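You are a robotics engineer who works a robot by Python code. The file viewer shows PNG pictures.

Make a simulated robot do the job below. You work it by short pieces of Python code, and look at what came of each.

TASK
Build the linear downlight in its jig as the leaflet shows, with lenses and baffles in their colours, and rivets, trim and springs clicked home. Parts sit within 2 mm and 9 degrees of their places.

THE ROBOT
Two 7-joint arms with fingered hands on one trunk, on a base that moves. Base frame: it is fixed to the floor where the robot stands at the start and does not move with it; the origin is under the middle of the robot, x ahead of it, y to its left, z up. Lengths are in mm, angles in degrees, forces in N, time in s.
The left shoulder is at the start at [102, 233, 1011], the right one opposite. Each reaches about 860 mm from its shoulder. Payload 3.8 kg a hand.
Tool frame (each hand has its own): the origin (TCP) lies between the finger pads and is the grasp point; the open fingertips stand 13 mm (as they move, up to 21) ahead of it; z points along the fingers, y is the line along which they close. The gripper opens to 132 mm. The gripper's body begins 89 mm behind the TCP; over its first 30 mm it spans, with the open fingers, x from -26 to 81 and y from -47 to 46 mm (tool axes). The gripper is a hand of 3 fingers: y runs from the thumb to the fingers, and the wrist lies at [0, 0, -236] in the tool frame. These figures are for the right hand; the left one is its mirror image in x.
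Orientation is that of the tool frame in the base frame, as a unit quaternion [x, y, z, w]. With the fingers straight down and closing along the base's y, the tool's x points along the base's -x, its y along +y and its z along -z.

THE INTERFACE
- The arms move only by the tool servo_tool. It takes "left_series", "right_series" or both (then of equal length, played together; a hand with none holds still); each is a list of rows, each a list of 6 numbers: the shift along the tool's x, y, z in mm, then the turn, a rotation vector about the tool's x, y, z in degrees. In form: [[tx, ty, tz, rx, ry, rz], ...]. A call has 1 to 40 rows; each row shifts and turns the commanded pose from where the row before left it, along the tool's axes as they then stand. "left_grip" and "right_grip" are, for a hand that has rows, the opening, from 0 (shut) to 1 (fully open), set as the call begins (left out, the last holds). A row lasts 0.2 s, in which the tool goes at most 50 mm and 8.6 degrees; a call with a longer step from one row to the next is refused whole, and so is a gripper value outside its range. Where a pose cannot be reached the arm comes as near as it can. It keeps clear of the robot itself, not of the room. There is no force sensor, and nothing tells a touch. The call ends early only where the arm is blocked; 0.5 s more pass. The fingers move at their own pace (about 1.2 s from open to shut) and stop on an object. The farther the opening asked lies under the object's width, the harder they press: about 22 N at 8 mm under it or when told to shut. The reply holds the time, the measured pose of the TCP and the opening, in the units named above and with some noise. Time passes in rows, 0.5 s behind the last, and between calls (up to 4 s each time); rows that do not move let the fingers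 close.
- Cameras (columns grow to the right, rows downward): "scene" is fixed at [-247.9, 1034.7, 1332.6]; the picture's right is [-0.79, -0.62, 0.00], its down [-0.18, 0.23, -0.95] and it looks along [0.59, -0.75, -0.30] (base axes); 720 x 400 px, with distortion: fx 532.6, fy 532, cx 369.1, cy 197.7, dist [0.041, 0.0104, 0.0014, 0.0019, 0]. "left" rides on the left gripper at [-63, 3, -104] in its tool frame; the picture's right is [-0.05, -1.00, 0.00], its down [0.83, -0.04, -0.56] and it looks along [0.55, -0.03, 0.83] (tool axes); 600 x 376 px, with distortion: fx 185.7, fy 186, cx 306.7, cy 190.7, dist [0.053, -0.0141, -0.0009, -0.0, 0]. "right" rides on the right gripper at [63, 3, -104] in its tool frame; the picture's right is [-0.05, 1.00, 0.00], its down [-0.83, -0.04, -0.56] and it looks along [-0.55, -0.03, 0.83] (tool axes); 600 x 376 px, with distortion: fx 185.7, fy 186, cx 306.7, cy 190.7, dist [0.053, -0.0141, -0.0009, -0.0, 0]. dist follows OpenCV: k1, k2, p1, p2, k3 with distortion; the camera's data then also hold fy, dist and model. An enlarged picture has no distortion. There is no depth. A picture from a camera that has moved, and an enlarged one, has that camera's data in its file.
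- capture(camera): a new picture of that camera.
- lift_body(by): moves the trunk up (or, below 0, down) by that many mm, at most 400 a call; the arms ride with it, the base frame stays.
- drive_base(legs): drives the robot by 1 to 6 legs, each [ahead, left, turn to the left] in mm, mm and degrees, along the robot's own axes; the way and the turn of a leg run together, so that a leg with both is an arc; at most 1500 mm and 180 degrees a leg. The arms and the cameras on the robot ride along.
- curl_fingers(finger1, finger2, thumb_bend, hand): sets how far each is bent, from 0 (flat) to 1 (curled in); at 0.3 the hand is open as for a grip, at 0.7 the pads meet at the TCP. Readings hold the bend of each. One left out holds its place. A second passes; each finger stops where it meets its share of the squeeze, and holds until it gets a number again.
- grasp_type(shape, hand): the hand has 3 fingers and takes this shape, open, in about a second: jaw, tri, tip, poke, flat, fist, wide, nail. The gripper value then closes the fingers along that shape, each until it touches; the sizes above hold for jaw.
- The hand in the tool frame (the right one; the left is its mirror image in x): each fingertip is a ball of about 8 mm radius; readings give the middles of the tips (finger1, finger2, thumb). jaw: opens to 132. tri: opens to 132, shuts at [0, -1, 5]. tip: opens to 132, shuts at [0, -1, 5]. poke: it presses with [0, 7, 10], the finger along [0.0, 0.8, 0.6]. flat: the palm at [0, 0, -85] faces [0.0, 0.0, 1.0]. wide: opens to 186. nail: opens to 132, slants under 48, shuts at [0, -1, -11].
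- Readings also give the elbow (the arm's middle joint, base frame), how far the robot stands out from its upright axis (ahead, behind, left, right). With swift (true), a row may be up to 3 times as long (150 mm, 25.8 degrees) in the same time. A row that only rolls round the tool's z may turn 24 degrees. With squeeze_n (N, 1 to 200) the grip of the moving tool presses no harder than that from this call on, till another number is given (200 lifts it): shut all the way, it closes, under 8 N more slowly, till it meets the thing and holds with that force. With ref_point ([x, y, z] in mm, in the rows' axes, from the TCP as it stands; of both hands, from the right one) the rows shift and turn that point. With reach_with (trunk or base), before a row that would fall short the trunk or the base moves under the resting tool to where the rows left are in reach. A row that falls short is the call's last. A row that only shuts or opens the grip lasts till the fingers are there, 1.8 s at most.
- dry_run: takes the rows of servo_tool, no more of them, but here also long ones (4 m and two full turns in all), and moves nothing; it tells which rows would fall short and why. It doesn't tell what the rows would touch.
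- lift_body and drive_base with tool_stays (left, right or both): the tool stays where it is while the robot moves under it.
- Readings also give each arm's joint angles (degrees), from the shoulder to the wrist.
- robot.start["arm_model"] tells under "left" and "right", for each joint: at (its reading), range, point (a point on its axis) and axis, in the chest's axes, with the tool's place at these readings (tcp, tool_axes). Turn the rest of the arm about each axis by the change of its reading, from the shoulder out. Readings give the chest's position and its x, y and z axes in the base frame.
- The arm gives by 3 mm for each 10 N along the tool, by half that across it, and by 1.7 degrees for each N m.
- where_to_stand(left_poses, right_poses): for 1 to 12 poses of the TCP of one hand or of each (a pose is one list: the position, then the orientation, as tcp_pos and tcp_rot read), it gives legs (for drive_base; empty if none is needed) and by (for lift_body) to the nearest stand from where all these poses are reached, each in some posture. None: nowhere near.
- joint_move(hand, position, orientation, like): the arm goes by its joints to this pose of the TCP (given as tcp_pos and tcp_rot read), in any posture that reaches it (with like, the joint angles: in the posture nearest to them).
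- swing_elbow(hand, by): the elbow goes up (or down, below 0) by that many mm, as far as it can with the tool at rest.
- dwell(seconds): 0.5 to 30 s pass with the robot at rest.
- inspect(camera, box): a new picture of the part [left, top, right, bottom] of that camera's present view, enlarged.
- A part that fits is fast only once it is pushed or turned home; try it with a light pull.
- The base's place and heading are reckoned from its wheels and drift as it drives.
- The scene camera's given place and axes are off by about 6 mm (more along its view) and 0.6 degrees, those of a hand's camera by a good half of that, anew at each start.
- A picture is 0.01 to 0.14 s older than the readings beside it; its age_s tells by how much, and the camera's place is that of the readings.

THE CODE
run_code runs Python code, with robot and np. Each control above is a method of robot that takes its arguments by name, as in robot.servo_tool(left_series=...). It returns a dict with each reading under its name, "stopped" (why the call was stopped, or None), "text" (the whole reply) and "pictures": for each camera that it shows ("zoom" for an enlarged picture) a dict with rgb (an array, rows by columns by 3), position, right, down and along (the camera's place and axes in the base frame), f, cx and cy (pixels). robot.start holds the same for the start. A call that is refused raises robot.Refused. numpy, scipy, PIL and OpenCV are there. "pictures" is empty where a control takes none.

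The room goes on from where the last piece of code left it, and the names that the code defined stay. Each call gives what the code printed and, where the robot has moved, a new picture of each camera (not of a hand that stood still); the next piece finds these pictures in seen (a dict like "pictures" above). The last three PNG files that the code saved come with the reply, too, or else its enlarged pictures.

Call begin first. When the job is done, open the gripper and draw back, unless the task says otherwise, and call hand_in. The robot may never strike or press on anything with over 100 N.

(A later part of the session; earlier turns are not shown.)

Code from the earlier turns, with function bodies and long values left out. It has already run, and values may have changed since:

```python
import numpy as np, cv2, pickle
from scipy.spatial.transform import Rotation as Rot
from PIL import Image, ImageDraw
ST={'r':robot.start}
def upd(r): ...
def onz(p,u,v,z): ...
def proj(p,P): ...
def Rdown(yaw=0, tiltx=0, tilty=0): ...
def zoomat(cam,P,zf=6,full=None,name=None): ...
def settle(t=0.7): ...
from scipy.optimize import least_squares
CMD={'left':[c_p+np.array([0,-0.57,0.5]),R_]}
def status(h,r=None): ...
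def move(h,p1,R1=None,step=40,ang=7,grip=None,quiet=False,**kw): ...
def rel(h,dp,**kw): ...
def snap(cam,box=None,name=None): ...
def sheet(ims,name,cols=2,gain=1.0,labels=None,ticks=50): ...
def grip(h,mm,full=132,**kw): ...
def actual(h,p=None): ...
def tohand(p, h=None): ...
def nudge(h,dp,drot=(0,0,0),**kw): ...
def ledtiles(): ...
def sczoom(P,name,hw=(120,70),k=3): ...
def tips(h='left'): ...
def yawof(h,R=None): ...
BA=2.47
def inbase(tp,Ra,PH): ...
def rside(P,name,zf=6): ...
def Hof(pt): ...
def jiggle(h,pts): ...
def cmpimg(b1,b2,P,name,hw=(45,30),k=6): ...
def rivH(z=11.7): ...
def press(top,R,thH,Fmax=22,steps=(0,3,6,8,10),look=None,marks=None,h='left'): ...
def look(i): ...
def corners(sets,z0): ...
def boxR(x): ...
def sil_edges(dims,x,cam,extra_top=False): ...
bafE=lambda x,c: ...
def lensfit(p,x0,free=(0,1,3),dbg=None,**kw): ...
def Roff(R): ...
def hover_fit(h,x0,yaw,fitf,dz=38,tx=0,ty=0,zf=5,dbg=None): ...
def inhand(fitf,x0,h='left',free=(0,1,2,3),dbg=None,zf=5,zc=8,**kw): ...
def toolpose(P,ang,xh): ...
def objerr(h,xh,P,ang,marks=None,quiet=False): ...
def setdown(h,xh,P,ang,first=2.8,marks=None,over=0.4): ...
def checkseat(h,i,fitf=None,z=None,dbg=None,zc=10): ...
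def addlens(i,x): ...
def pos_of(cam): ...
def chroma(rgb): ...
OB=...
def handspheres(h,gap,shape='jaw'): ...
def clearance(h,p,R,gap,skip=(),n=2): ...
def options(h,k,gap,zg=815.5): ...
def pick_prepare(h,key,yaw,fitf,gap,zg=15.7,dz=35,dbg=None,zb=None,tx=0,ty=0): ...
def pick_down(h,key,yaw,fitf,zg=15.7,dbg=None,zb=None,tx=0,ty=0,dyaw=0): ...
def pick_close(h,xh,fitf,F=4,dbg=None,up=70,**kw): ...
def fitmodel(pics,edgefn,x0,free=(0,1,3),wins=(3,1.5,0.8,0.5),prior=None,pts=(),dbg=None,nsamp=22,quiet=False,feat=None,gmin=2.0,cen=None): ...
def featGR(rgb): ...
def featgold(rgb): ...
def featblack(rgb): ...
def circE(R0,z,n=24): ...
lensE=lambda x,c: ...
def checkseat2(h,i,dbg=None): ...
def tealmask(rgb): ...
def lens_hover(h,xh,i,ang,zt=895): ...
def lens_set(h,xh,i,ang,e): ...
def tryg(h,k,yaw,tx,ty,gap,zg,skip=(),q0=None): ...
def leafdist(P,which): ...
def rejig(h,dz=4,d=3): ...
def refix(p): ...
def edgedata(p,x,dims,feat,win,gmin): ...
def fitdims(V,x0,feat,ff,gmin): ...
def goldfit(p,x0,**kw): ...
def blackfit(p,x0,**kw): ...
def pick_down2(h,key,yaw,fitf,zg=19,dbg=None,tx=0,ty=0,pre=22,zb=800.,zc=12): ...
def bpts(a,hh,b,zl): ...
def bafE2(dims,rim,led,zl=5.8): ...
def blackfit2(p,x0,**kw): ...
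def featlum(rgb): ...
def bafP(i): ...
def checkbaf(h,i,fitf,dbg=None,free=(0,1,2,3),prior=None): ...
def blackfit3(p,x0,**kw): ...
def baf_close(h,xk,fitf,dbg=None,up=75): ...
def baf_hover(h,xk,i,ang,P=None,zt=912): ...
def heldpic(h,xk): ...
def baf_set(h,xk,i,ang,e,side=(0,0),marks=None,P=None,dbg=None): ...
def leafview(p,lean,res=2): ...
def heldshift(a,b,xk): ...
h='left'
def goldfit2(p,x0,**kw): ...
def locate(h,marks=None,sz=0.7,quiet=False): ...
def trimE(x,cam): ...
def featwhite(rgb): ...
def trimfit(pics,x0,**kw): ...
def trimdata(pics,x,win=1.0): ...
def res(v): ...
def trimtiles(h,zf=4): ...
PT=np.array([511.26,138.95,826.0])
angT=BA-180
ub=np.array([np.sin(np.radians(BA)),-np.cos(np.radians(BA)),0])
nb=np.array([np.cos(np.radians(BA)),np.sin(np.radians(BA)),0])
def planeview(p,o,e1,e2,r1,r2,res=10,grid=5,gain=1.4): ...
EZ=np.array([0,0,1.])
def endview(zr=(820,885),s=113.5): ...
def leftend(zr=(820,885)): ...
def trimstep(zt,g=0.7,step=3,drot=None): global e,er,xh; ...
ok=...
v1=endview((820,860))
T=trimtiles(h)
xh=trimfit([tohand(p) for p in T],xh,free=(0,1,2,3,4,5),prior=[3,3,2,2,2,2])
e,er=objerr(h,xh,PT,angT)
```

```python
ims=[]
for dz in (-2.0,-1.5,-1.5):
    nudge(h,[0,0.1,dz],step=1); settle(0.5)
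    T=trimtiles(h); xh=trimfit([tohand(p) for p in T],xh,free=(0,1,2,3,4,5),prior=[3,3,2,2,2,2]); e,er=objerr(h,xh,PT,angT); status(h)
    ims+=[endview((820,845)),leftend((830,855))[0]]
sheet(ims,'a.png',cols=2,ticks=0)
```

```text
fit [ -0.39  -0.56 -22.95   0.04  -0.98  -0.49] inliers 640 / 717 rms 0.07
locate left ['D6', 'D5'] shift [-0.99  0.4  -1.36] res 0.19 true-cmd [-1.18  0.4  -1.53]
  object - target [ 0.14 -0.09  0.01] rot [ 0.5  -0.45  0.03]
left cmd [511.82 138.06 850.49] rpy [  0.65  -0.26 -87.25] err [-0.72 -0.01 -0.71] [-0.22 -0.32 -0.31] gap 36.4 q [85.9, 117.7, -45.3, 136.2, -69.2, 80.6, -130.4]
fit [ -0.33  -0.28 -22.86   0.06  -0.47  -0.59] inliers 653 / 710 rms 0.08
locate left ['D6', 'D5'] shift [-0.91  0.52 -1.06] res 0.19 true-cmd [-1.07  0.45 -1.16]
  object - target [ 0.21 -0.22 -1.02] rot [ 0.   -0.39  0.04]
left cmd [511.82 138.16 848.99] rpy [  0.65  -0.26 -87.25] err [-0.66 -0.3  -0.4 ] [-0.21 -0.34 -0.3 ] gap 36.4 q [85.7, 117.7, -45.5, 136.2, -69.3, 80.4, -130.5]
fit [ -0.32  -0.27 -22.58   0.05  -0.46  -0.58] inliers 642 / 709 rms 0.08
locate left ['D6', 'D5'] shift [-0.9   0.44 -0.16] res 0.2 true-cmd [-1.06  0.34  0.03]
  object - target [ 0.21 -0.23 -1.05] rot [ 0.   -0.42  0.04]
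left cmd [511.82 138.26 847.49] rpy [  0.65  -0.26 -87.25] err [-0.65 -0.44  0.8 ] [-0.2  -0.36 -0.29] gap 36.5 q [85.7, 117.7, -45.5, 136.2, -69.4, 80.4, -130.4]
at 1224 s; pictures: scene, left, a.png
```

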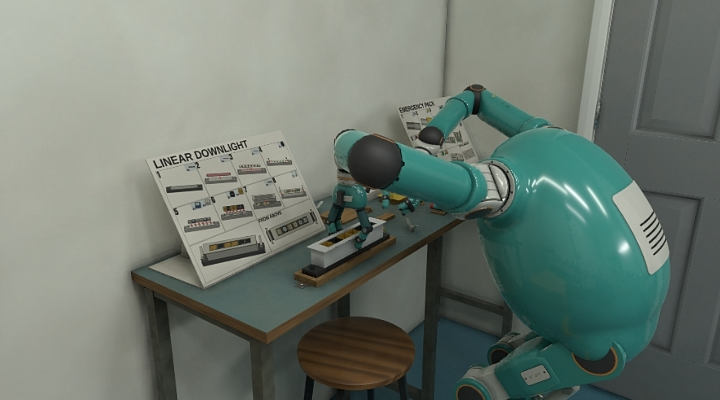

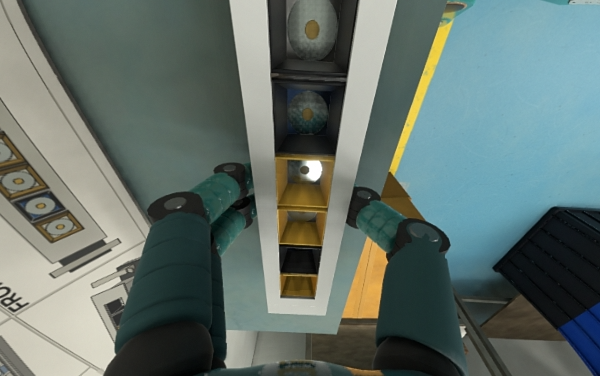

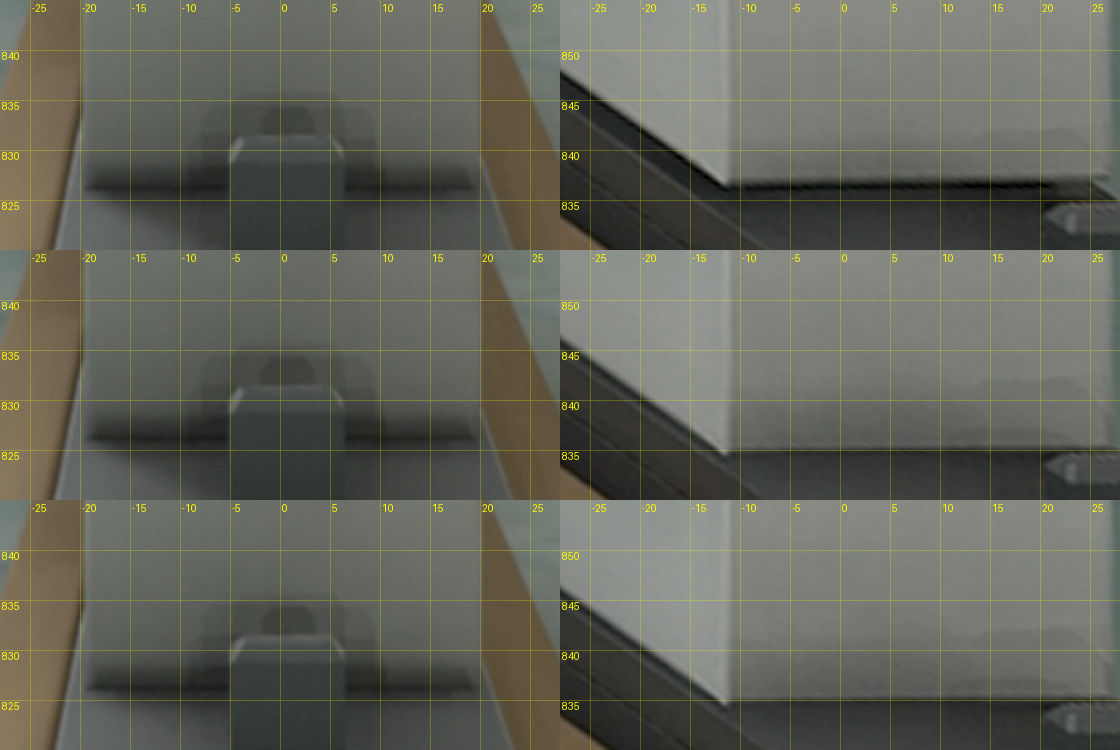

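```python
ims=[]
def look():
    global xh,e,er
    T=trimtiles(h); xh=trimfit([tohand(p) for p in T],xh,free=(0,1,2,3,4,5),prior=[3,3,2,2,2,2]); e,er=objerr(h,xh,PT,angT); print('  cmd z',CMD[h][0][2],'tcp',ST['r']['left_tcp_pos'])
for dz in (-2.0,-2.0):
    nudge(h,[0,0,dz],step=1); settle(0.5); look()
ims+=[endview((820,845)),leftend((830,855))[0]]
nudge(h,[0,0,5.0],step=1.5); settle(0.5); look()
nudge(h,[0,0,2.0],step=1); settle(0.5); look()
ims+=[endview((820,845)),leftend((830,855))[0]]
sheet(ims,'a.png',cols=2,ticks=0)
```

```text
fit [ -0.05  -0.44 -22.     0.03  -0.37  -0.62] inliers 648 / 709 rms 0.07
locate left ['D6', 'D5'] shift [-0.89  0.71  0.94] res 0.16 true-cmd [-0.94  0.74  1.53]
  object - target [ 0.04  0.36 -0.97] rot [ 0.01 -0.4  -0.03]
  cmd z 845.491873731678 tcp [511.5, 138.4, 848.4]
fit [  0.12  -0.44 -21.73   0.02  -0.35  -0.67] inliers 647 / 700 rms 0.06
locate left ['D6', 'D5'] shift [-0.79  0.71  2.18] res 0.16 true-cmd [-0.8   0.74  3.2 ]
  object - target [ 0.02  0.37 -1.04] rot [-0.   -0.37 -0.03]
  cmd z 843.491873731678 tcp [511.7, 138.3, 848.1]
fit [ -0.14  -0.33 -22.43   0.06  -0.47  -0.58] inliers 643 / 703 rms 0.07
locate left ['D6', 'D5'] shift [-1.08  0.9  -0.93] res 0.19 true-cmd [-1.15  0.88 -0.92]
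  object - target [-0.04  0.35 -0.85] rot [-0.01 -0.51  0.07]
  cmd z 848.491873731678 tcp [511.4, 138.5, 848.8]
fit [ -0.11  -0.31 -22.8    0.06  -0.47  -0.56] inliers 643 / 705 rms 0.06
locate left ['D6', 'D5'] shift [-1.12  0.9  -2.03] res 0.19 true-cmd [-1.12  0.91 -2.5 ]
  object - target [-0.04  0.36 -0.81] rot [-0.01 -0.5   0.07]
  cmd z 850.491873731678 tcp [511.9, 138.8, 848.4]
at 1228 s; pictures: scene, a.png
```

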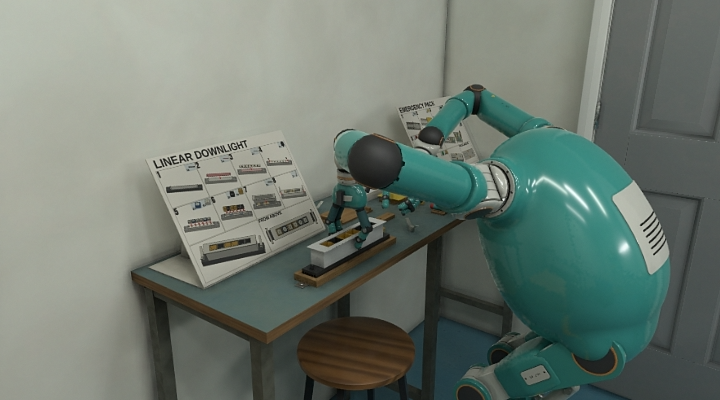

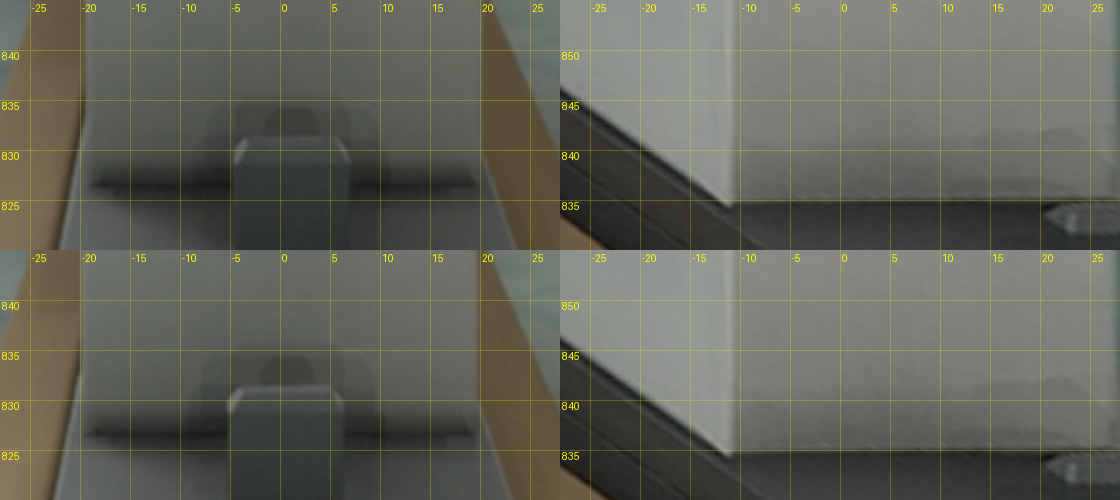

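```python
nudge(h,[0,0,2.0],step=1); settle(0.5); look()
ims=[endview((820,845)),leftend((830,855))[0]]
nudge(h,[0,0,-3.2],step=1.5); settle(0.5); look()
ims+=[endview((820,845)),leftend((830,855))[0]]
sheet(ims,'a.png',cols=2,ticks=0)
```

```text
fit [ -0.08  -0.23 -23.26   0.04  -0.25  -0.46] inliers 652 / 719 rms 0.07
locate left ['D6', 'D5'] shift [-0.92  0.64 -3.34] res 0.2 true-cmd [-1.05  0.9  -4.05]
  object - target [ 0.02  0.29 -0.82] rot [-0.17 -0.61  0.05]
  cmd z 852.491873731678 tcp [511.2, 140.0, 849.3]
fit [ -0.22  -0.51 -22.81   0.07  -0.45  -0.57] inliers 643 / 708 rms 0.07
locate left ['D6', 'D5'] shift [-1.    0.56 -1.14] res 0.21 true-cmd [-1.23  0.69 -1.31]
  object - target [-0.05  0.35 -0.82] rot [ 0.   -0.48  0.07]
  cmd z 849.2918737316778 tcp [510.2, 138.6, 847.7]
at 1231 s; pictures: scene, a.png
```

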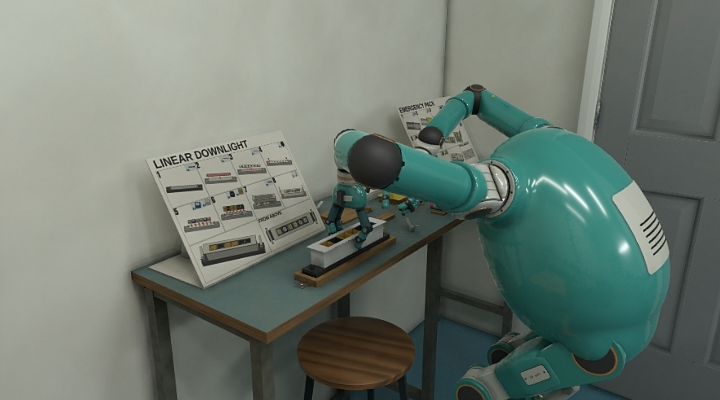

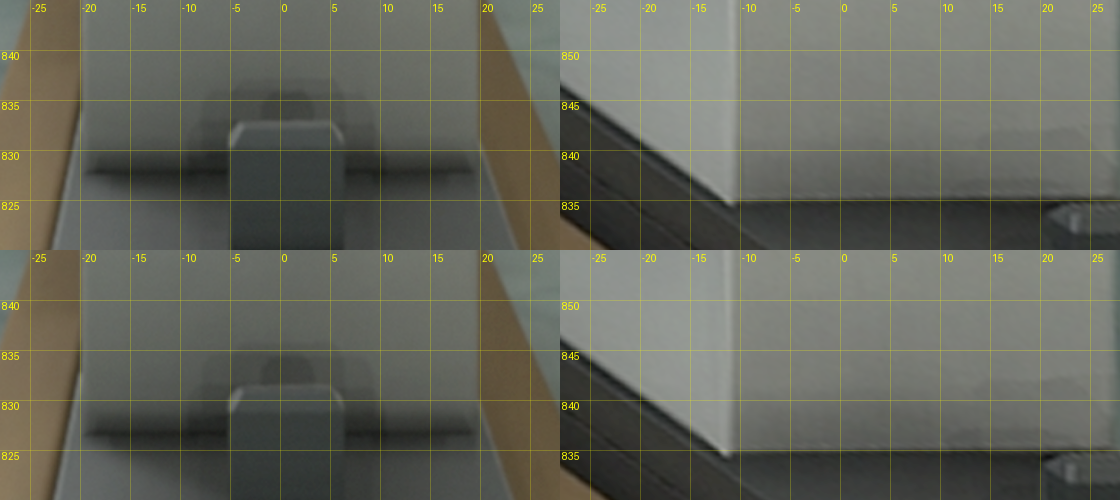

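```python
h='left'
grip(h,62,squeeze_n=200); settle(0.7); tips(h)
rel(h,[0,0,45],step=8,quiet=True); rel(h,[0,0,30],step=15,quiet=True)
OB.pop('trimbody'); OB.pop('trimflange'); OB.pop('row')
OB['trimbody']=(511.26,139.2,825,866,39,230.6,2.47); OB['trimflange']=(511.26,139.2,865.5,868.5,52,242,2.47)
r=move(h,[540,250,940],Rdown(-70),step=30,quiet=True)
for shape in ('tip','tri'):
    r=upd(robot.grasp_type(shape=shape,hand=h)); print(shape)
    for g in (70,40,15): grip(h,g); settle(0.5); tips(h)
    if shape=='tip': snap(h); zoomat(h,CMD[h][0],2.5,name='a.png')
zoomat(h,CMD[h][0],2.5,name='b.png');
```

```text
gap 61.0 [[-12.7, 37.7, 4.9], [11.7, 39.4, 5.1], [-0.3, -39.9, 4.9]] [0.52, 0.51, 0.51]
  t 1232.6 gap 61.3 [[-12.7, 37.7, 4.9], [11.7, 39.4, 5.1], [-0.3, -39.9, 4.9]] [0.52, 0.51, 0.51] tcp [510.8, 138.7, 848.5]
tip
gap 69.7 [[-12.1, 42.4, 5.0], [11.9, 43.0, 5.2], [0.5, -44.1, 4.9]] [0.49, 0.49, 0.49]
  t 1239.7 gap 69.7 [[-12.1, 42.4, 5.0], [11.9, 43.0, 5.2], [0.5, -44.1, 4.9]] [0.49, 0.49, 0.49] tcp [539.8, 249.1, 939.3]
gap 40.7 [[-12.2, 27.8, 5.0], [12.0, 27.2, 5.2], [0.1, -29.8, 3.8]] [0.58, 0.58, 0.58]
  t 1241.5 gap 40.8 [[-12.2, 27.8, 5.0], [12.0, 27.2, 5.2], [0.1, -29.8, 3.8]] [0.58, 0.58, 0.57] tcp [539.8, 249.1, 939.3]
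gap 15.9 [[-12.1, 15.2, 5.2], [13.1, 14.8, 4.7], [0.3, -15.9, 4.0]] [0.66, 0.66, 0.65]
  t 1243.3 gap 16.0 [[-12.1, 15.2, 5.2], [13.1, 14.8, 4.7], [0.3, -15.9, 4.0]] [0.66, 0.66, 0.65] tcp [539.9, 249.1, 939.3]
tri
gap 70.5 [[-12.2, 42.8, 4.8], [11.7, 42.3, 4.8], [-0.4, -44.3, 4.2]] [0.49, 0.49, 0.48]
  t 1246.7 gap 70.3 [[-12.4, 43.1, 4.7], [11.9, 43.1, 5.1], [-0.4, -44.3, 4.2]] [0.49, 0.49, 0.48] tcp [539.8, 249.1, 939.3]
gap 39.6 [[-11.6, 28.0, 5.2], [11.1, 28.4, 5.2], [-0.2, -29.2, 4.7]] [0.58, 0.58, 0.58]
  t 1248.7 gap 40.1 [[-11.6, 28.0, 5.2], [11.1, 28.4, 5.2], [-0.2, -29.2, 4.7]] [0.58, 0.58, 0.58] tcp [539.8, 249.1, 939.3]
gap 13.9 [[-12.1, 13.9, 5.6], [12.5, 14.3, 4.9], [-0.1, -13.9, 2.8]] [0.67, 0.67, 0.66]
  t 1250.5 gap 14.7 [[-12.4, 14.6, 4.8], [12.7, 14.9, 4.1], [0.8, -16.2, 3.6]] [0.66, 0.66, 0.65] tcp [539.8, 249.1, 939.3]
at 1251 s; pictures: scene, left, a.png, b.png
```

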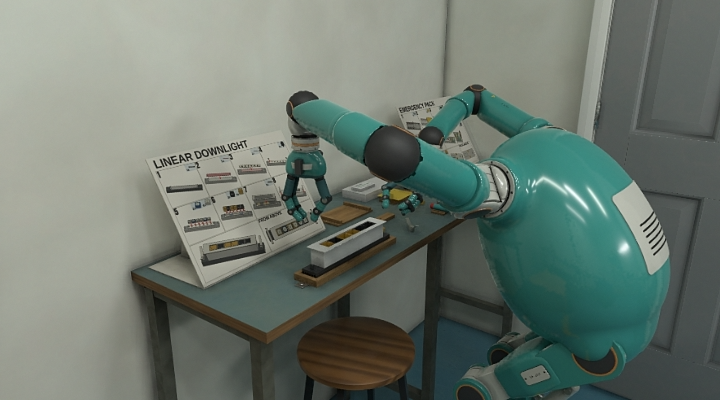

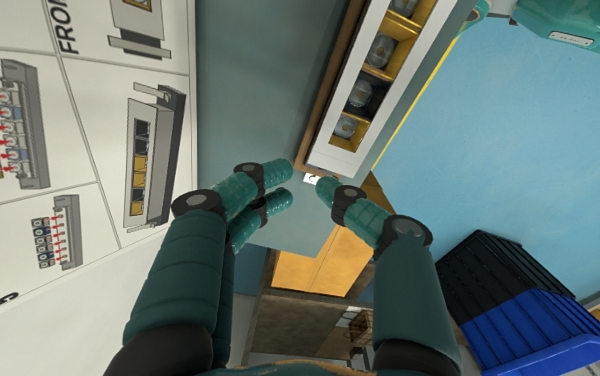

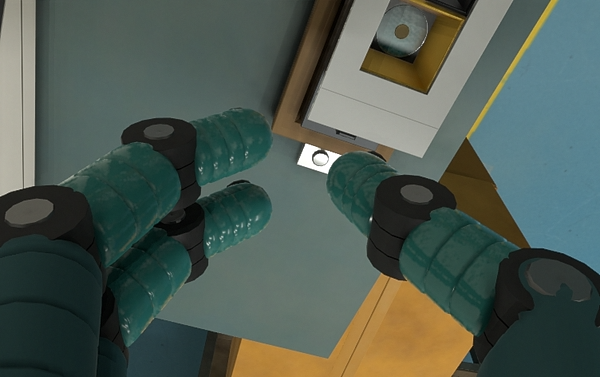

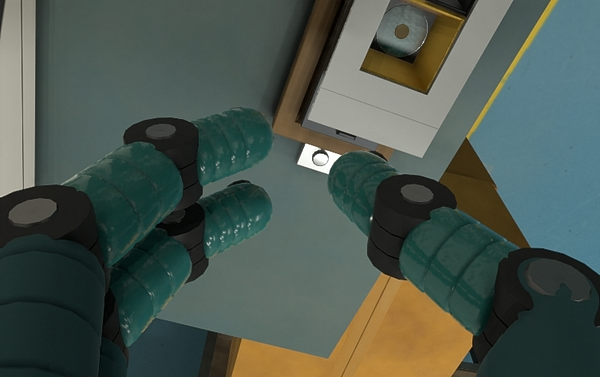

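```python
upd(robot.grasp_type(shape='jaw',hand='left'))
h='right'
r=move(h,[520,-120,915],Rdown(92.5,0,-40),step=25,quiet=True); grip(h,132,squeeze_n=200)
S1=np.array([494,-110,800.])
a=28; nrm=np.array([np.sin(np.radians(a)),-np.cos(np.radians(a)),0])
r=move(h,S1+nrm*35+[0,0,65],Rdown(90+a,0,-45),step=25); settle(0.5); rejig(h)
pS=zoomat(h,S1+[0,0,14],4); Image.fromarray((255*(pS['rgb'][::-1,::-1]/255.)**(1/1.4)).astype(np.uint8)).resize((1200,752),Image.BICUBIC).save('a.png')
print(pS['position'])
```

```text
gap 131.5 [[12.0, 74.1, 4.5], [-12.1, 73.8, 5.0], [0.3, -75.0, 4.7]] [0.3, 0.3, 0.28]
right cmd [ 510.43 -140.9   865.  ] rpy [  0. -45. 118.] err [-0.23  0.2  -1.2 ] [ 0.11 -0.07  0.05] gap 131.1 q [121.5, 60.1, -79.1, 119.3, -53.2, 48.8, 44.9]
right frame fit [ 0.46  0.09 -0.6   0.   -0.09 -0.01] n 5 chi 0.7041962191485096
[ 558.01 -240.51  893.01]
at 1260 s; pictures: scene, right, left, a.png
```

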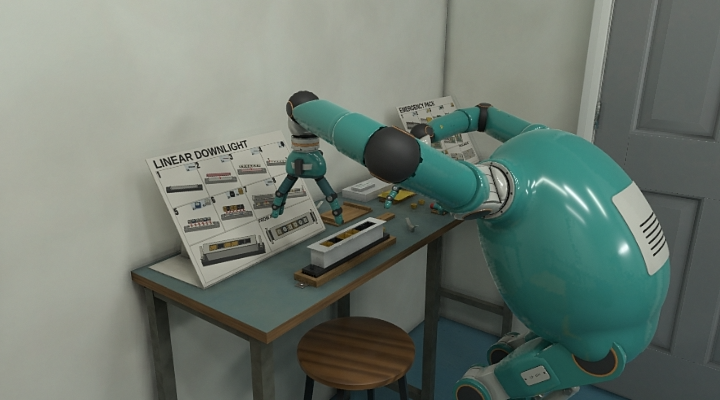

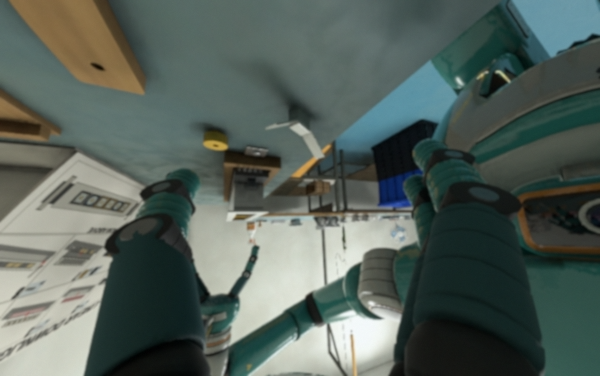

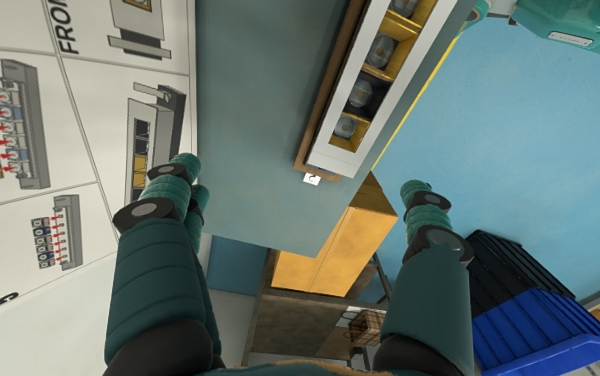

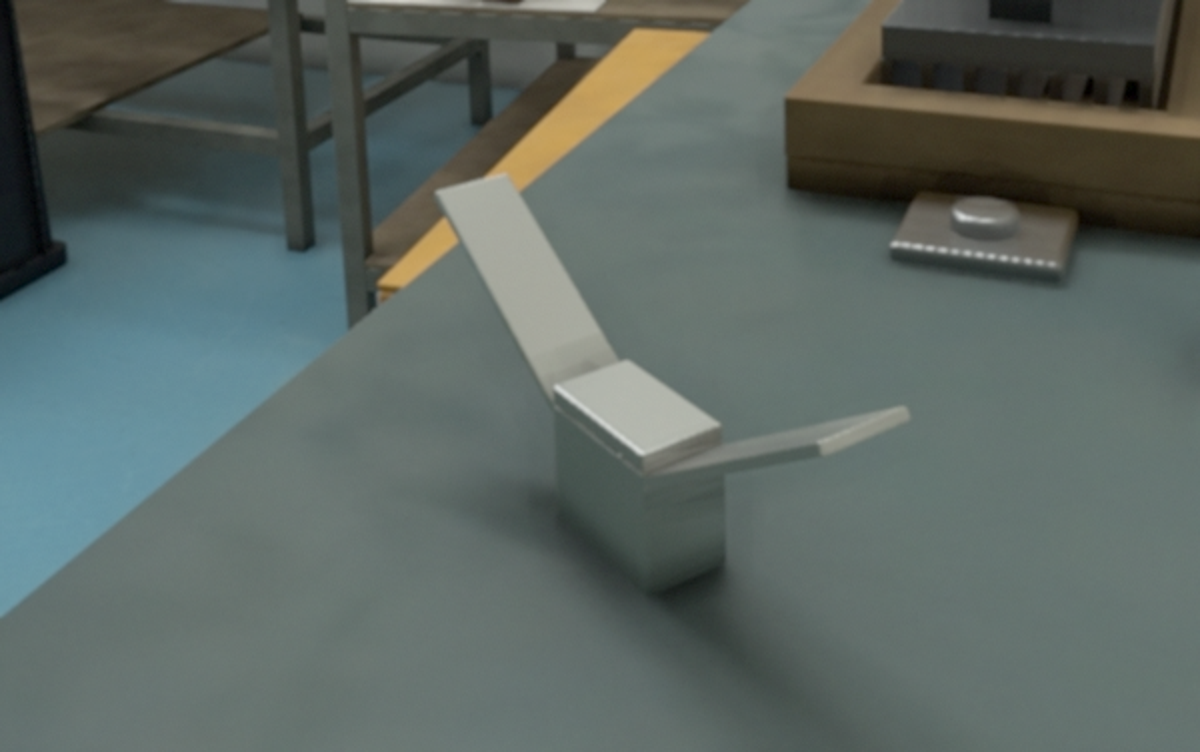

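```python
Hh,Ww=pS['rgb'].shape[:2]; print(Hh,Ww)
U=np.array([(556,387),(627,360),(720,427),(643,457),(557,513),(650,590),(723,562),(436,191),(506,174),(819,444),(905,406),(824,455),(910,417)],float)
U=np.c_[Ww-1-((U[:,0]+0.5)*Ww/1200-0.5),Hh-1-((U[:,1]+0.5)*Hh/752-0.5)]
def spts(a,b,hh,w,zt,t,bw):
    s,c=np.sin(np.radians(33)),np.cos(np.radians(33))
    return np.array([[-a,-b,hh],[-a,b,hh],[a,b,hh],[a,-b,hh],[-a,-b,0],[a,-b,0],[a,b,0],[-w,-bw,zt],[-w,bw,zt],[w,-bw,zt],[w,bw,zt],[w+t*s,-bw,zt-t*c],[w+t*s,bw,zt-t*c]])
def res(v):
    W=np.array([v[0],v[1],800])+Rot.from_euler('z',v[2],degrees=True).apply(spts(*v[3:])); return (proj(pS,W)-U).ravel()
s=least_squares(res,[494,-110,-28,8,4.5,14.7,33,29,1.2,4.7]); print(s.x,np.round(s.fun,1))
SP1=s.x.copy()
print(onz(pS,Ww-1-652/2,Hh-1-472/2,813))
```

```text
377 600
[ 500.12 -114.34  -31.75    8.2     4.53   14.58   33.28   28.19    0.92    4.69] [ 0.9  0.4  0.3 -0.6 -0.1  0.  -0.7  0.2 -1.3  0.4  0.8 -1.5  0.2  1.2  0.  -0.3 -0.1  0.2 -0.1  0.6 -0.4 -0.4  0.3  0.3 -0.  -0.4]
[ 505.35 -122.16  813.  ]
at 1260 s; pictures: none, as the robot has not moved
```

```python
SW,SZ=33.25,28.2
def springE(x,cam):
    c=boxR(x).inv().apply(cam-x[:3]); n=1 if c[1]>0 else -1; b=4.52; E=[]
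    zt=lambda u:SZ-(SW-u)*0.61
    for s in (1,-1):
        E.append(([s*12,-n*b,zt(12)],[s*SW,-n*b,SZ]))
        E.append(([s*12.5,n*b,zt(12)-0.8],[s*(SW+0.5),n*b,SZ-0.8]))
        E.append(([s*SW,-b,SZ],[s*SW,b,SZ]))
        E.append(([s*8.1,n*b,0],[s*8.1,n*b,11]))
    E+=[([-8,-n*b,14.55],[8,-n*b,14.55]),([-8,n*b,0],[8,n*b,0]),([-8,n*b,14.4],[8,n*b,14.4])]
    return [(np.array(p,float),np.array(q,float)) for p,q in E]
def springfit(p,x0,wins=(2.5,1.2,0.7,0.5),**kw): return fitmodel2(p,springE,x0,cen=[0,0,12],wins=wins,gmin=1.0,**kw)
OB['S1']=(SP1[0],SP1[1],800,828.5,66.6,9,SP1[2])
XS={'right':np.array([0.4,-6,-31.6,8.5,0,0]),'left':np.array([0.4,6,-31.6,-8.5,0,0])}
h='right'; xs=np.r_[SP1[0],SP1[1],800,SP1[2],0,0]
p,R=toolpose(xs[:3],xs[3],XS[h]); print(p,yawof(h,R),clearance(h,p,R,76,skip=('S1',),n=3))
r=move(h,[505,-135,905],Rdown(80,0,-10),step=20,quiet=True); assert not r['stopped']
grip(h,77,squeeze_n=200)
r=move(h,p+[0,0,35],R,step=15); settle(0.5); rejig(h)
dbg=[]; pp=zoomat(h,xs[:3]+[0,0,14],3.5); x=springfit(pp,xs,free=(0,1,3),dbg=dbg); x2=springfit(pp,x,free=(0,1,2,3,4,5),dbg=dbg); sheet(dbg,'a.png',cols=2,ticks=0)
```

```text
[ 503.69 -109.5   831.6 ] 49.75100518589031 [(45.1, 'jig'), (53.2, 'holder'), (56.7, 'sink')]
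gap 77.0 [[12.0, 46.8, 5.4], [-12.3, 46.5, 4.7], [-0.3, -47.5, 3.5]] [0.47, 0.47, 0.47]
right cmd [ 503.69 -109.5   866.6 ] rpy [ 0.    0.   49.75] err [-0.09  0.5  -0.5 ] [ 0.1   0.05 -0.21] gap 77.2 q [153.6, 31.4, -93.9, 106.9, -61.0, 70.8, 140.1]
right frame fit [-0.21  0.66  0.32  0.23  0.15 -0.09] n 5 chi 0.792203509070385
fit [ 500.09 -114.59  800.    -31.64    0.      0.  ] inliers 76 / 127 rms 0.13
fit [ 498.02 -114.16  803.16  -30.03    0.91    5.42] inliers 116 / 133 rms 0.11
at 1270 s; pictures: scene, right, a.png
```

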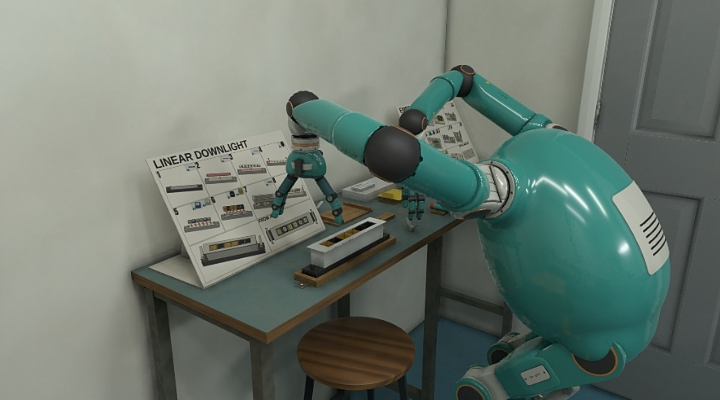

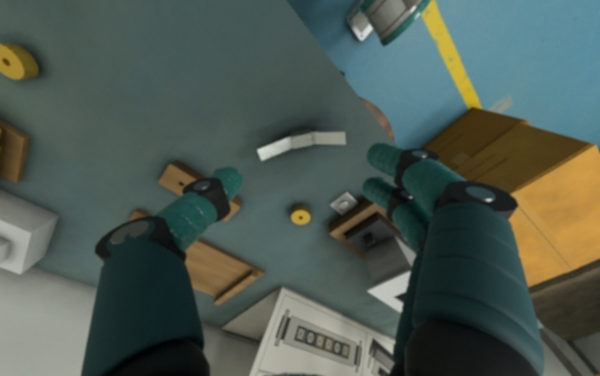

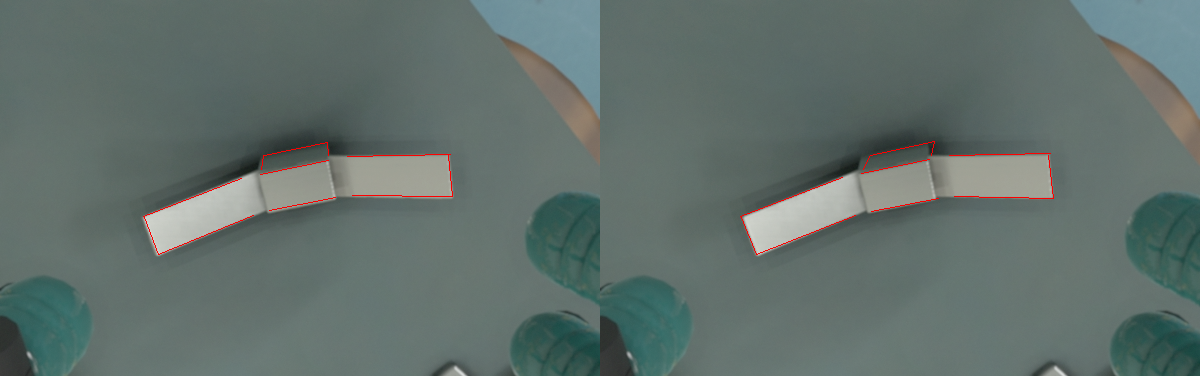

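```python
def springE(x,cam):
    c=boxR(x).inv().apply(cam-x[:3]); n=1 if c[1]>0 else -1; b=4.55; E=[]
    zt=lambda u:SZ-(SW-u)*0.61
    for s in (1,-1):
        E.append(([s*12,-n*b,zt(12)],[s*SW,-n*b,SZ]))
        E.append(([s*12.5,n*b,zt(12)-0.8],[s*(SW+0.5),n*b,SZ-0.8]))
        E.append(([s*(SW+0.55),-b,SZ-0.7],[s*(SW+0.55),b,SZ-0.7]))
        E.append(([s*8.1,n*b,0],[s*8.1,n*b,11]))
    E+=[([-8,-n*b,14.55],[8,-n*b,14.55]),([-8,n*b,0],[8,n*b,0]),([-8,n*b,14.4],[8,n*b,14.4])]
    return [(np.array(p,float),np.array(q,float)) for p,q in E]
x=springfit(pp,xs,free=(0,1,3)); x2=springfit(pp,x,free=(0,1,2,3,4,5)); xs=x
XS={'right':np.array([0.4,-6,-31.5,8.4,0,0]),'left':np.array([0.4,6,-31.5,-8.4,0,0])}
p,R=toolpose(xs[:3],xs[3],XS[h]); r=move(h,p+[0,0,12],R,step=8,quiet=True); r=move(h,p,R,step=4); settle(0.5)
def springin(h,x0,dbg=None,free=(0,1,2,3,4,5),prior=(2,2,1,3,3,2),**kw): return inhand(springfit,x0,h=h,free=free,dbg=dbg,zf=3,zc=16,prior=prior,**kw)
dbg=[]; xi=springin(h,XS[h],dbg=dbg,free=(0,1,2,3)); xi2=springin(h,xi,dbg=dbg); sheet(dbg,'a.png',cols=2,ticks=0); tips(h)
```

```text
fit [ 500.48 -114.72  800.    -31.69    0.      0.  ] inliers 97 / 133 rms 0.15
fit [ 498.58 -114.01  801.73  -30.01    0.82    5.22] inliers 117 / 136 rms 0.12
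right cmd [ 504.04 -109.88  831.5 ] rpy [ 0.    0.   49.91] err [ 0.56  0.78 -2.  ] [-0.26 -0.25 -0.26] gap 77.2 q [151.1, 29.5, -96.7, 108.4, -65.2, 67.3, 142.2]
fit [  0.65  -6.04 -29.3    8.88   0.     0.  ] inliers 121 / 135 rms 0.12
fit [ -1.14  -6.6  -28.86  11.03   0.07   5.03] inliers 122 / 143 rms 0.10
  t 1272.4 gap 77.2 [[12.0, 46.8, 5.4], [-12.3, 46.5, 4.7], [-0.1, -48.3, 4.7]] [0.47, 0.47, 0.47] tcp [504.5, -109.0, 829.7]
at 1272 s; pictures: scene, right, a.png
```

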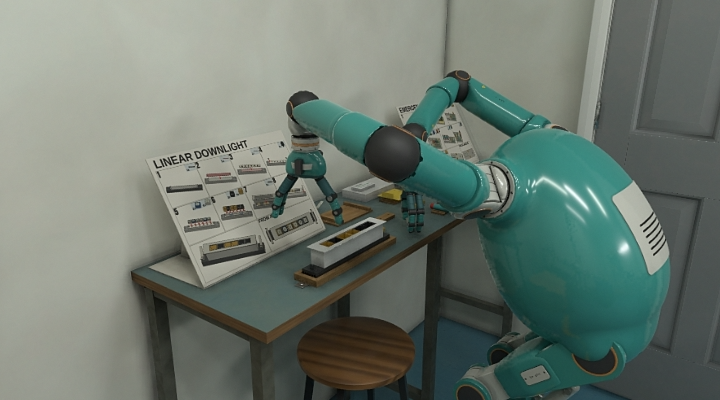

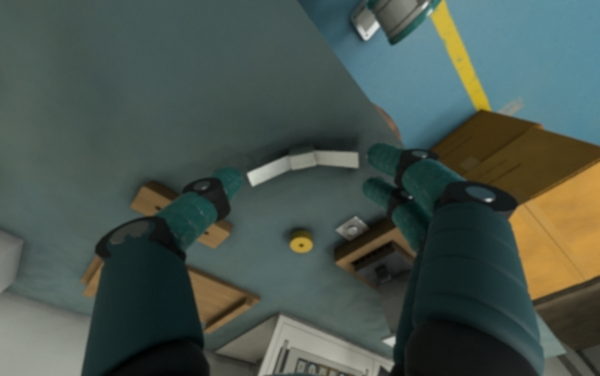

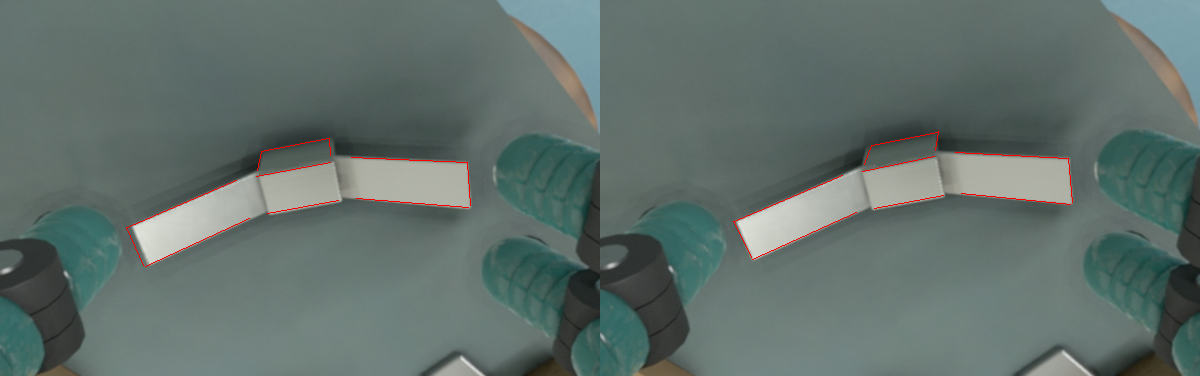

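```python
nudge(h,[0,0,1.3]); settle(0.5)
dbg=[]; PR=(2,2,1.5,3,3,0.3)
xi=springin(h,[0.5,-6,-30.8,8.7,0,0],dbg=dbg,prior=PR); tips(h)
grip(h,64,squeeze_n=3); settle(0.7); tips(h)
xi=springin(h,xi,dbg=dbg,prior=PR)
rel(h,[0,0,3],step=1.5,quiet=True); settle(0.5); tips(h)
xi=springin(h,xi,dbg=dbg,prior=PR)
settle(2.0); tips(h)
xi=springin(h,xi,dbg=dbg,prior=PR)
sheet(dbg,'a.png',cols=2,ticks=0); sczoom([500,-114,820],'b.png');
```

```text
fit [ -0.05  -7.05 -29.56  10.49   0.14   3.09] inliers 135 / 138 rms 0.08
  t 1273.4 gap 77.2 [[12.0, 46.8, 5.4], [-12.3, 46.5, 4.7], [-0.1, -48.3, 4.7]] [0.47, 0.47, 0.47] tcp [503.6, -109.2, 830.6]
gap 65.0 [[12.3, 41.0, 4.5], [-12.7, 40.3, 5.2], [0.4, -40.7, 4.3]] [0.5, 0.51, 0.5]
  t 1275.1 gap 65.0 [[12.3, 41.0, 4.5], [-12.7, 40.3, 5.2], [0.0, -42.2, 4.5]] [0.5, 0.51, 0.5] tcp [503.5, -109.3, 830.5]
fit [ -0.53  -7.57 -28.18   8.12  -0.09  -0.46] inliers 125 / 136 rms 0.08
  t 1276.5 gap 63.9 [[12.3, 39.2, 4.2], [-12.7, 40.3, 5.2], [-0.1, -41.0, 4.0]] [0.51, 0.51, 0.5] tcp [503.8, -109.6, 834.3]
fit [ -0.69  -7.78 -27.16   7.96  -0.64  -0.41] inliers 134 / 137 rms 0.08
  t 1278.5 gap 63.7 [[12.3, 39.2, 4.2], [-12.7, 40.3, 5.2], [-0.1, -41.0, 4.0]] [0.51, 0.51, 0.5] tcp [503.7, -109.6, 834.2]
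fit [ -0.81  -7.83 -27.24   7.85  -0.58  -0.31] inliers 134 / 136 rms 0.08
at 1278 s; pictures: scene, right, a.png, b.png
```

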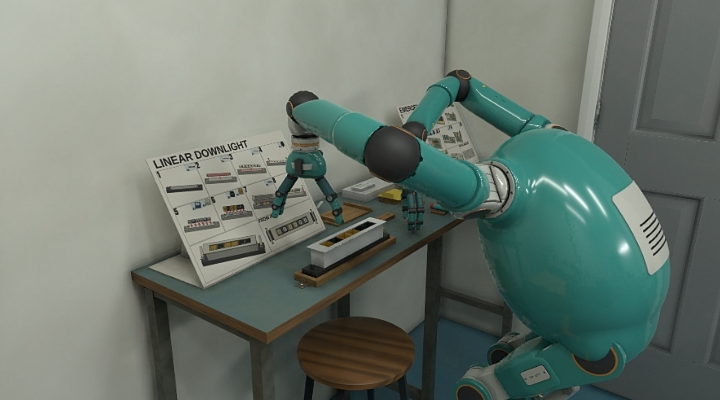

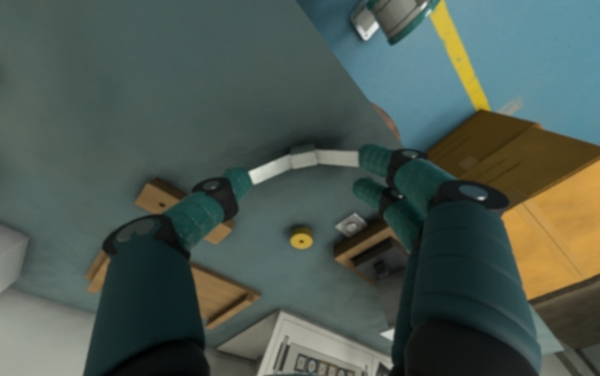

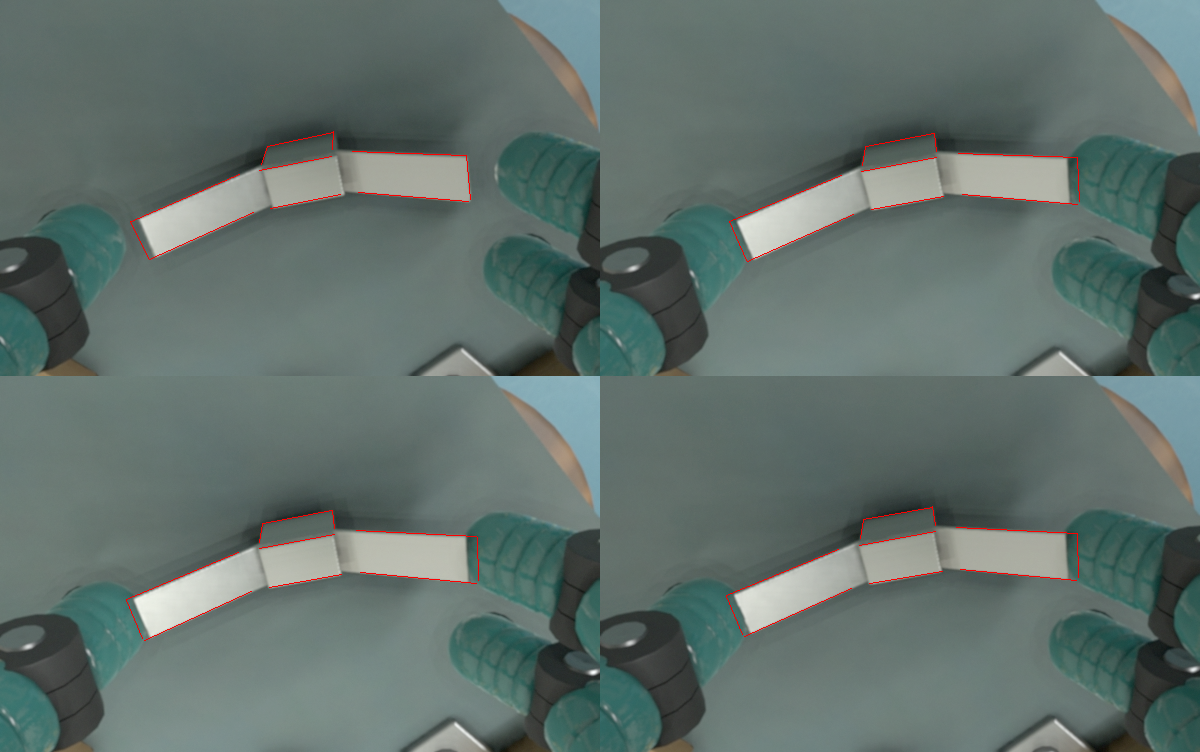

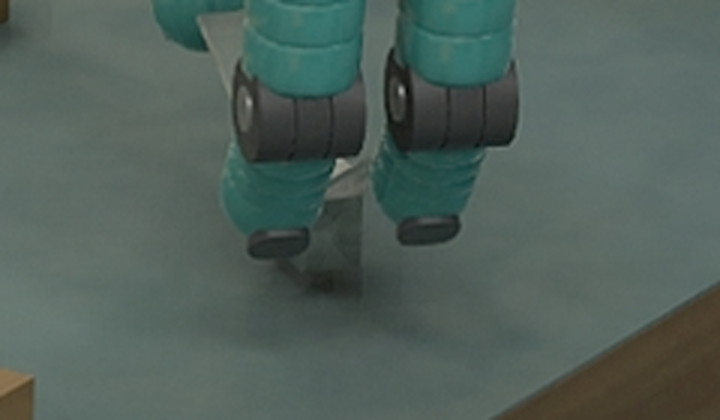

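```python
PRS=(2,2,0.02,3,3,0.02)
xsr=springin(h,[0.1,-6.2,-30.8,8.5,0,0],prior=PRS,free=(0,1,3,4))
ref=zoomat(h,CMD[h][0]+Roff(CMD[h][1]).apply([0,-6,-14]),3)
POSTR=np.array([517.0,3.3,825.0])
p,R=toolpose(POSTR,BA,xsr*[1,1,1,1,0,0])
rel(h,[0,0,20],step=6,quiet=True); rel(h,[0,0,40],step=12,quiet=True)
r=move(h,p+[0,-6,45],R,step=15,ang=4); settle(0.5); tips(h)
dbg=[]; xsr2=springin(h,xsr,prior=PRS,free=(0,1,3,4),dbg=dbg)
pp=zoomat(h,POSTR+[0,0,7],6)
sheet([dbg[0],(255*(pp['rgb']/255.)**(1/1.5)).astype(np.uint8),planeview(pp,POSTR,nb,-ub,(-22,22),(-14,14),res=13,gain=1.6),planeview(pp,POSTR+1.5*ub,nb,EZ,(-22,22),(-6,22),res=13,gain=1.6)],'a.png',cols=2,ticks=0)
```

```text
fit [ -0.99  -6.56 -30.8    7.98  -0.95   0.  ] inliers 103 / 130 rms 0.09
right cmd [518.62   3.74 900.8 ] rpy [ 0.    0.   84.49] err [ 0.68  1.36 -0.6 ] [-0.64  0.19  0.16] gap 64.0 q [151.9, 11.9, -85.3, 75.9, -61.3, 84.5, 99.1]
  t 1283.9 gap 64.0 [[12.1, 40.4, 4.6], [-12.7, 40.3, 5.2], [-0.4, -40.9, 3.5]] [0.5, 0.51, 0.51] tcp [519.4, 4.8, 900.2]
fit [ -0.58  -6.56 -30.8    8.11  -0.98   0.  ] inliers 119 / 136 rms 0.11
at 1284 s; pictures: scene, right, a.png
```

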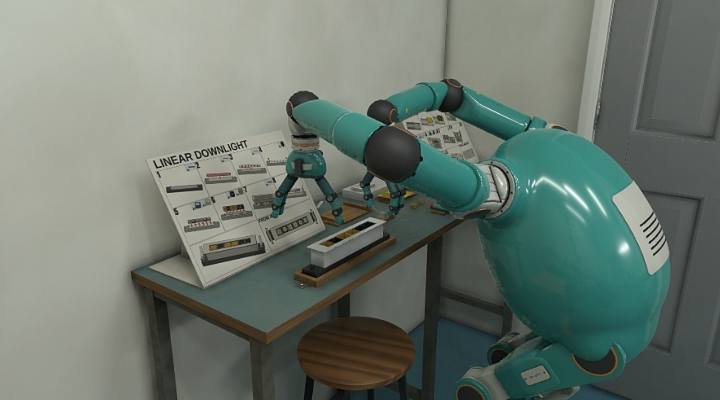

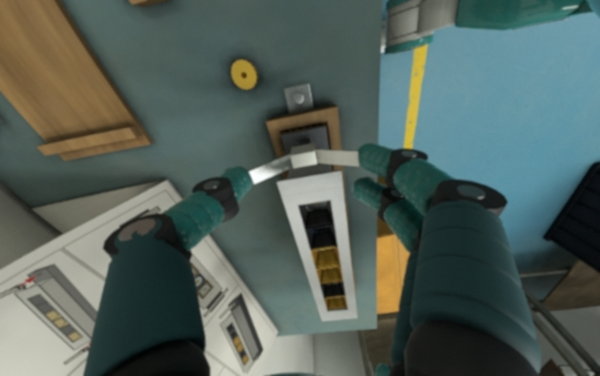

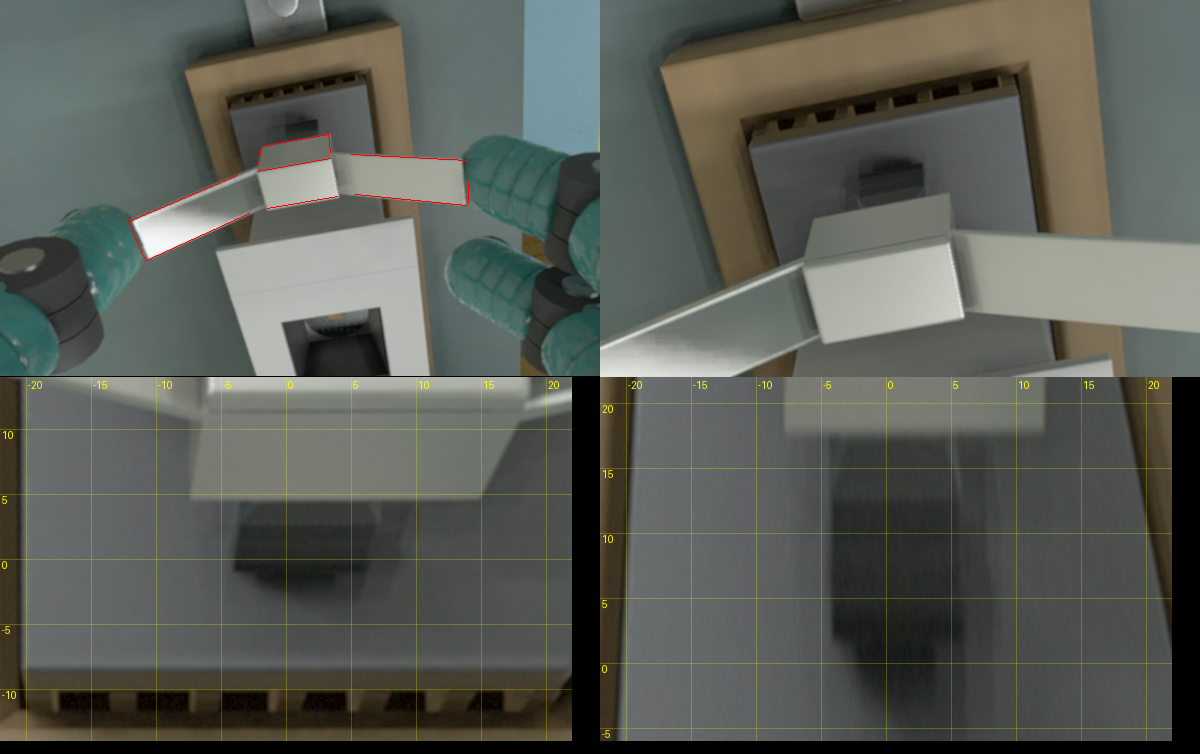

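```python
def sinkE(x,cam):   # origin: post centre on the sink top; the end edge lies at local y=-9
    return [(np.array([-20,-9.,0]),np.array([-7,-9.,0]),np.array([-13,-5,0.])),(np.array([7,-9.,0]),np.array([20,-9.,0]),np.array([13,-5,0.])),(np.array([-7,-9.,0]),np.array([7,-9.,0]),np.array([0,-5,0.])),
            (np.array([21.05,-8.5,0]),np.array([21.05,14,0.]),np.array([15,0,0.])),(np.array([-21.05,-8.5,0]),np.array([-21.05,14,0.]),np.array([-15,0,0.]))]
def featsink(rgb):
    f=rgb.astype(np.float32); return np.clip((f[...,0]-f[...,2])/(f[...,2]+f[...,0]+20),-0.08,0.15)*100
def sinkfit(p,x0,**kw): return fitmodel2(p,sinkE,x0,feat=featsink,gmin=0.3,cen=[0,0,0],wins=(2.5,1.2,0.7,0.7),**kw)
def springE2(x,cam):
    E=springE(x,cam); E=[e_ for i,e_ in enumerate(E) if i not in (2,6)]
    return E+[(np.array([s*8.1,-4.5,14.5]),np.array([s*8.1,4.5,14.5])) for s in (1,-1)]
def springfit2(p,x0,**kw): return fitmodel2(p,springE2,x0,cen=[0,0,12],wins=(1.2,0.7,0.5,0.4),gmin=1.0,**kw)
def springin2(h,x0,dbg=None,free=(0,1,3,4),prior=(2,2,0.5,3,3,0.3)): return inhand(springfit2,x0,h=h,free=free,dbg=dbg,zf=4,zc=16,prior=prior)
def springerr(h,xs_,post,ang,dbg=None,free=(0,1,3,4)):
    xs2=springin2(h,xs_,dbg=dbg,free=free); tp,Ra=actual(h)
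    pp=zoomat(h,post,5); xk_=sinkfit(pp,np.r_[post,ang],free=(0,1,3),dbg=dbg,prior=[3,3,1,0.3,1,1])
    e=inbase(tp,Ra,xs2[:3])-xk_[:3]; er=np.degrees((Roff(Ra)*boxR(xs2)*Rot.from_euler('z',-BA-(0 if abs(yawof(h)-90)<60 else 180),degrees=True)).as_rotvec())
    print('  spring - post',e,'rot',er); return xs2,e,er
dbg=[]; xsr,e,er=springerr(h,xsr2,POSTR,BA,dbg=dbg)
nudge(h,[-e[0],-e[1],0],drot=[0,0,-er[2]],step=3); nudge(h,[0,0,-e[2]+17],step=6); settle(0.5)
xsr,e,er=springerr(h,xsr,POSTR,BA,dbg=dbg); tips(h)
sheet(dbg,'a.png',cols=2,ticks=0)
```

```text
fit [ -0.59  -6.45 -30.8    8.18  -0.75   0.  ] inliers 138 / 145 rms 0.10
fit [517.59   3.7  825.     2.61   0.     0.  ] inliers 49 / 67 rms 0.03
  spring - post [-0.27 -6.55 44.98] rot [-1.39 -0.03  0.04]
fit [ -0.69  -6.62 -30.8    8.33  -0.8    0.  ] inliers 135 / 139 rms 0.10
fit [517.51   2.97 825.     2.66   0.     0.  ] inliers 48 / 63 rms 0.04
  spring - post [-0.16  0.59 16.89] rot [-1.48  0.03  0.21]
  t 1286.8 gap 63.9 [[12.5, 40.0, 6.0], [-12.7, 40.3, 5.2], [-0.5, -40.8, 4.6]] [0.5, 0.51, 0.51] tcp [519.4, 11.0, 871.4]
at 1287 s; pictures: scene, right, a.png
```

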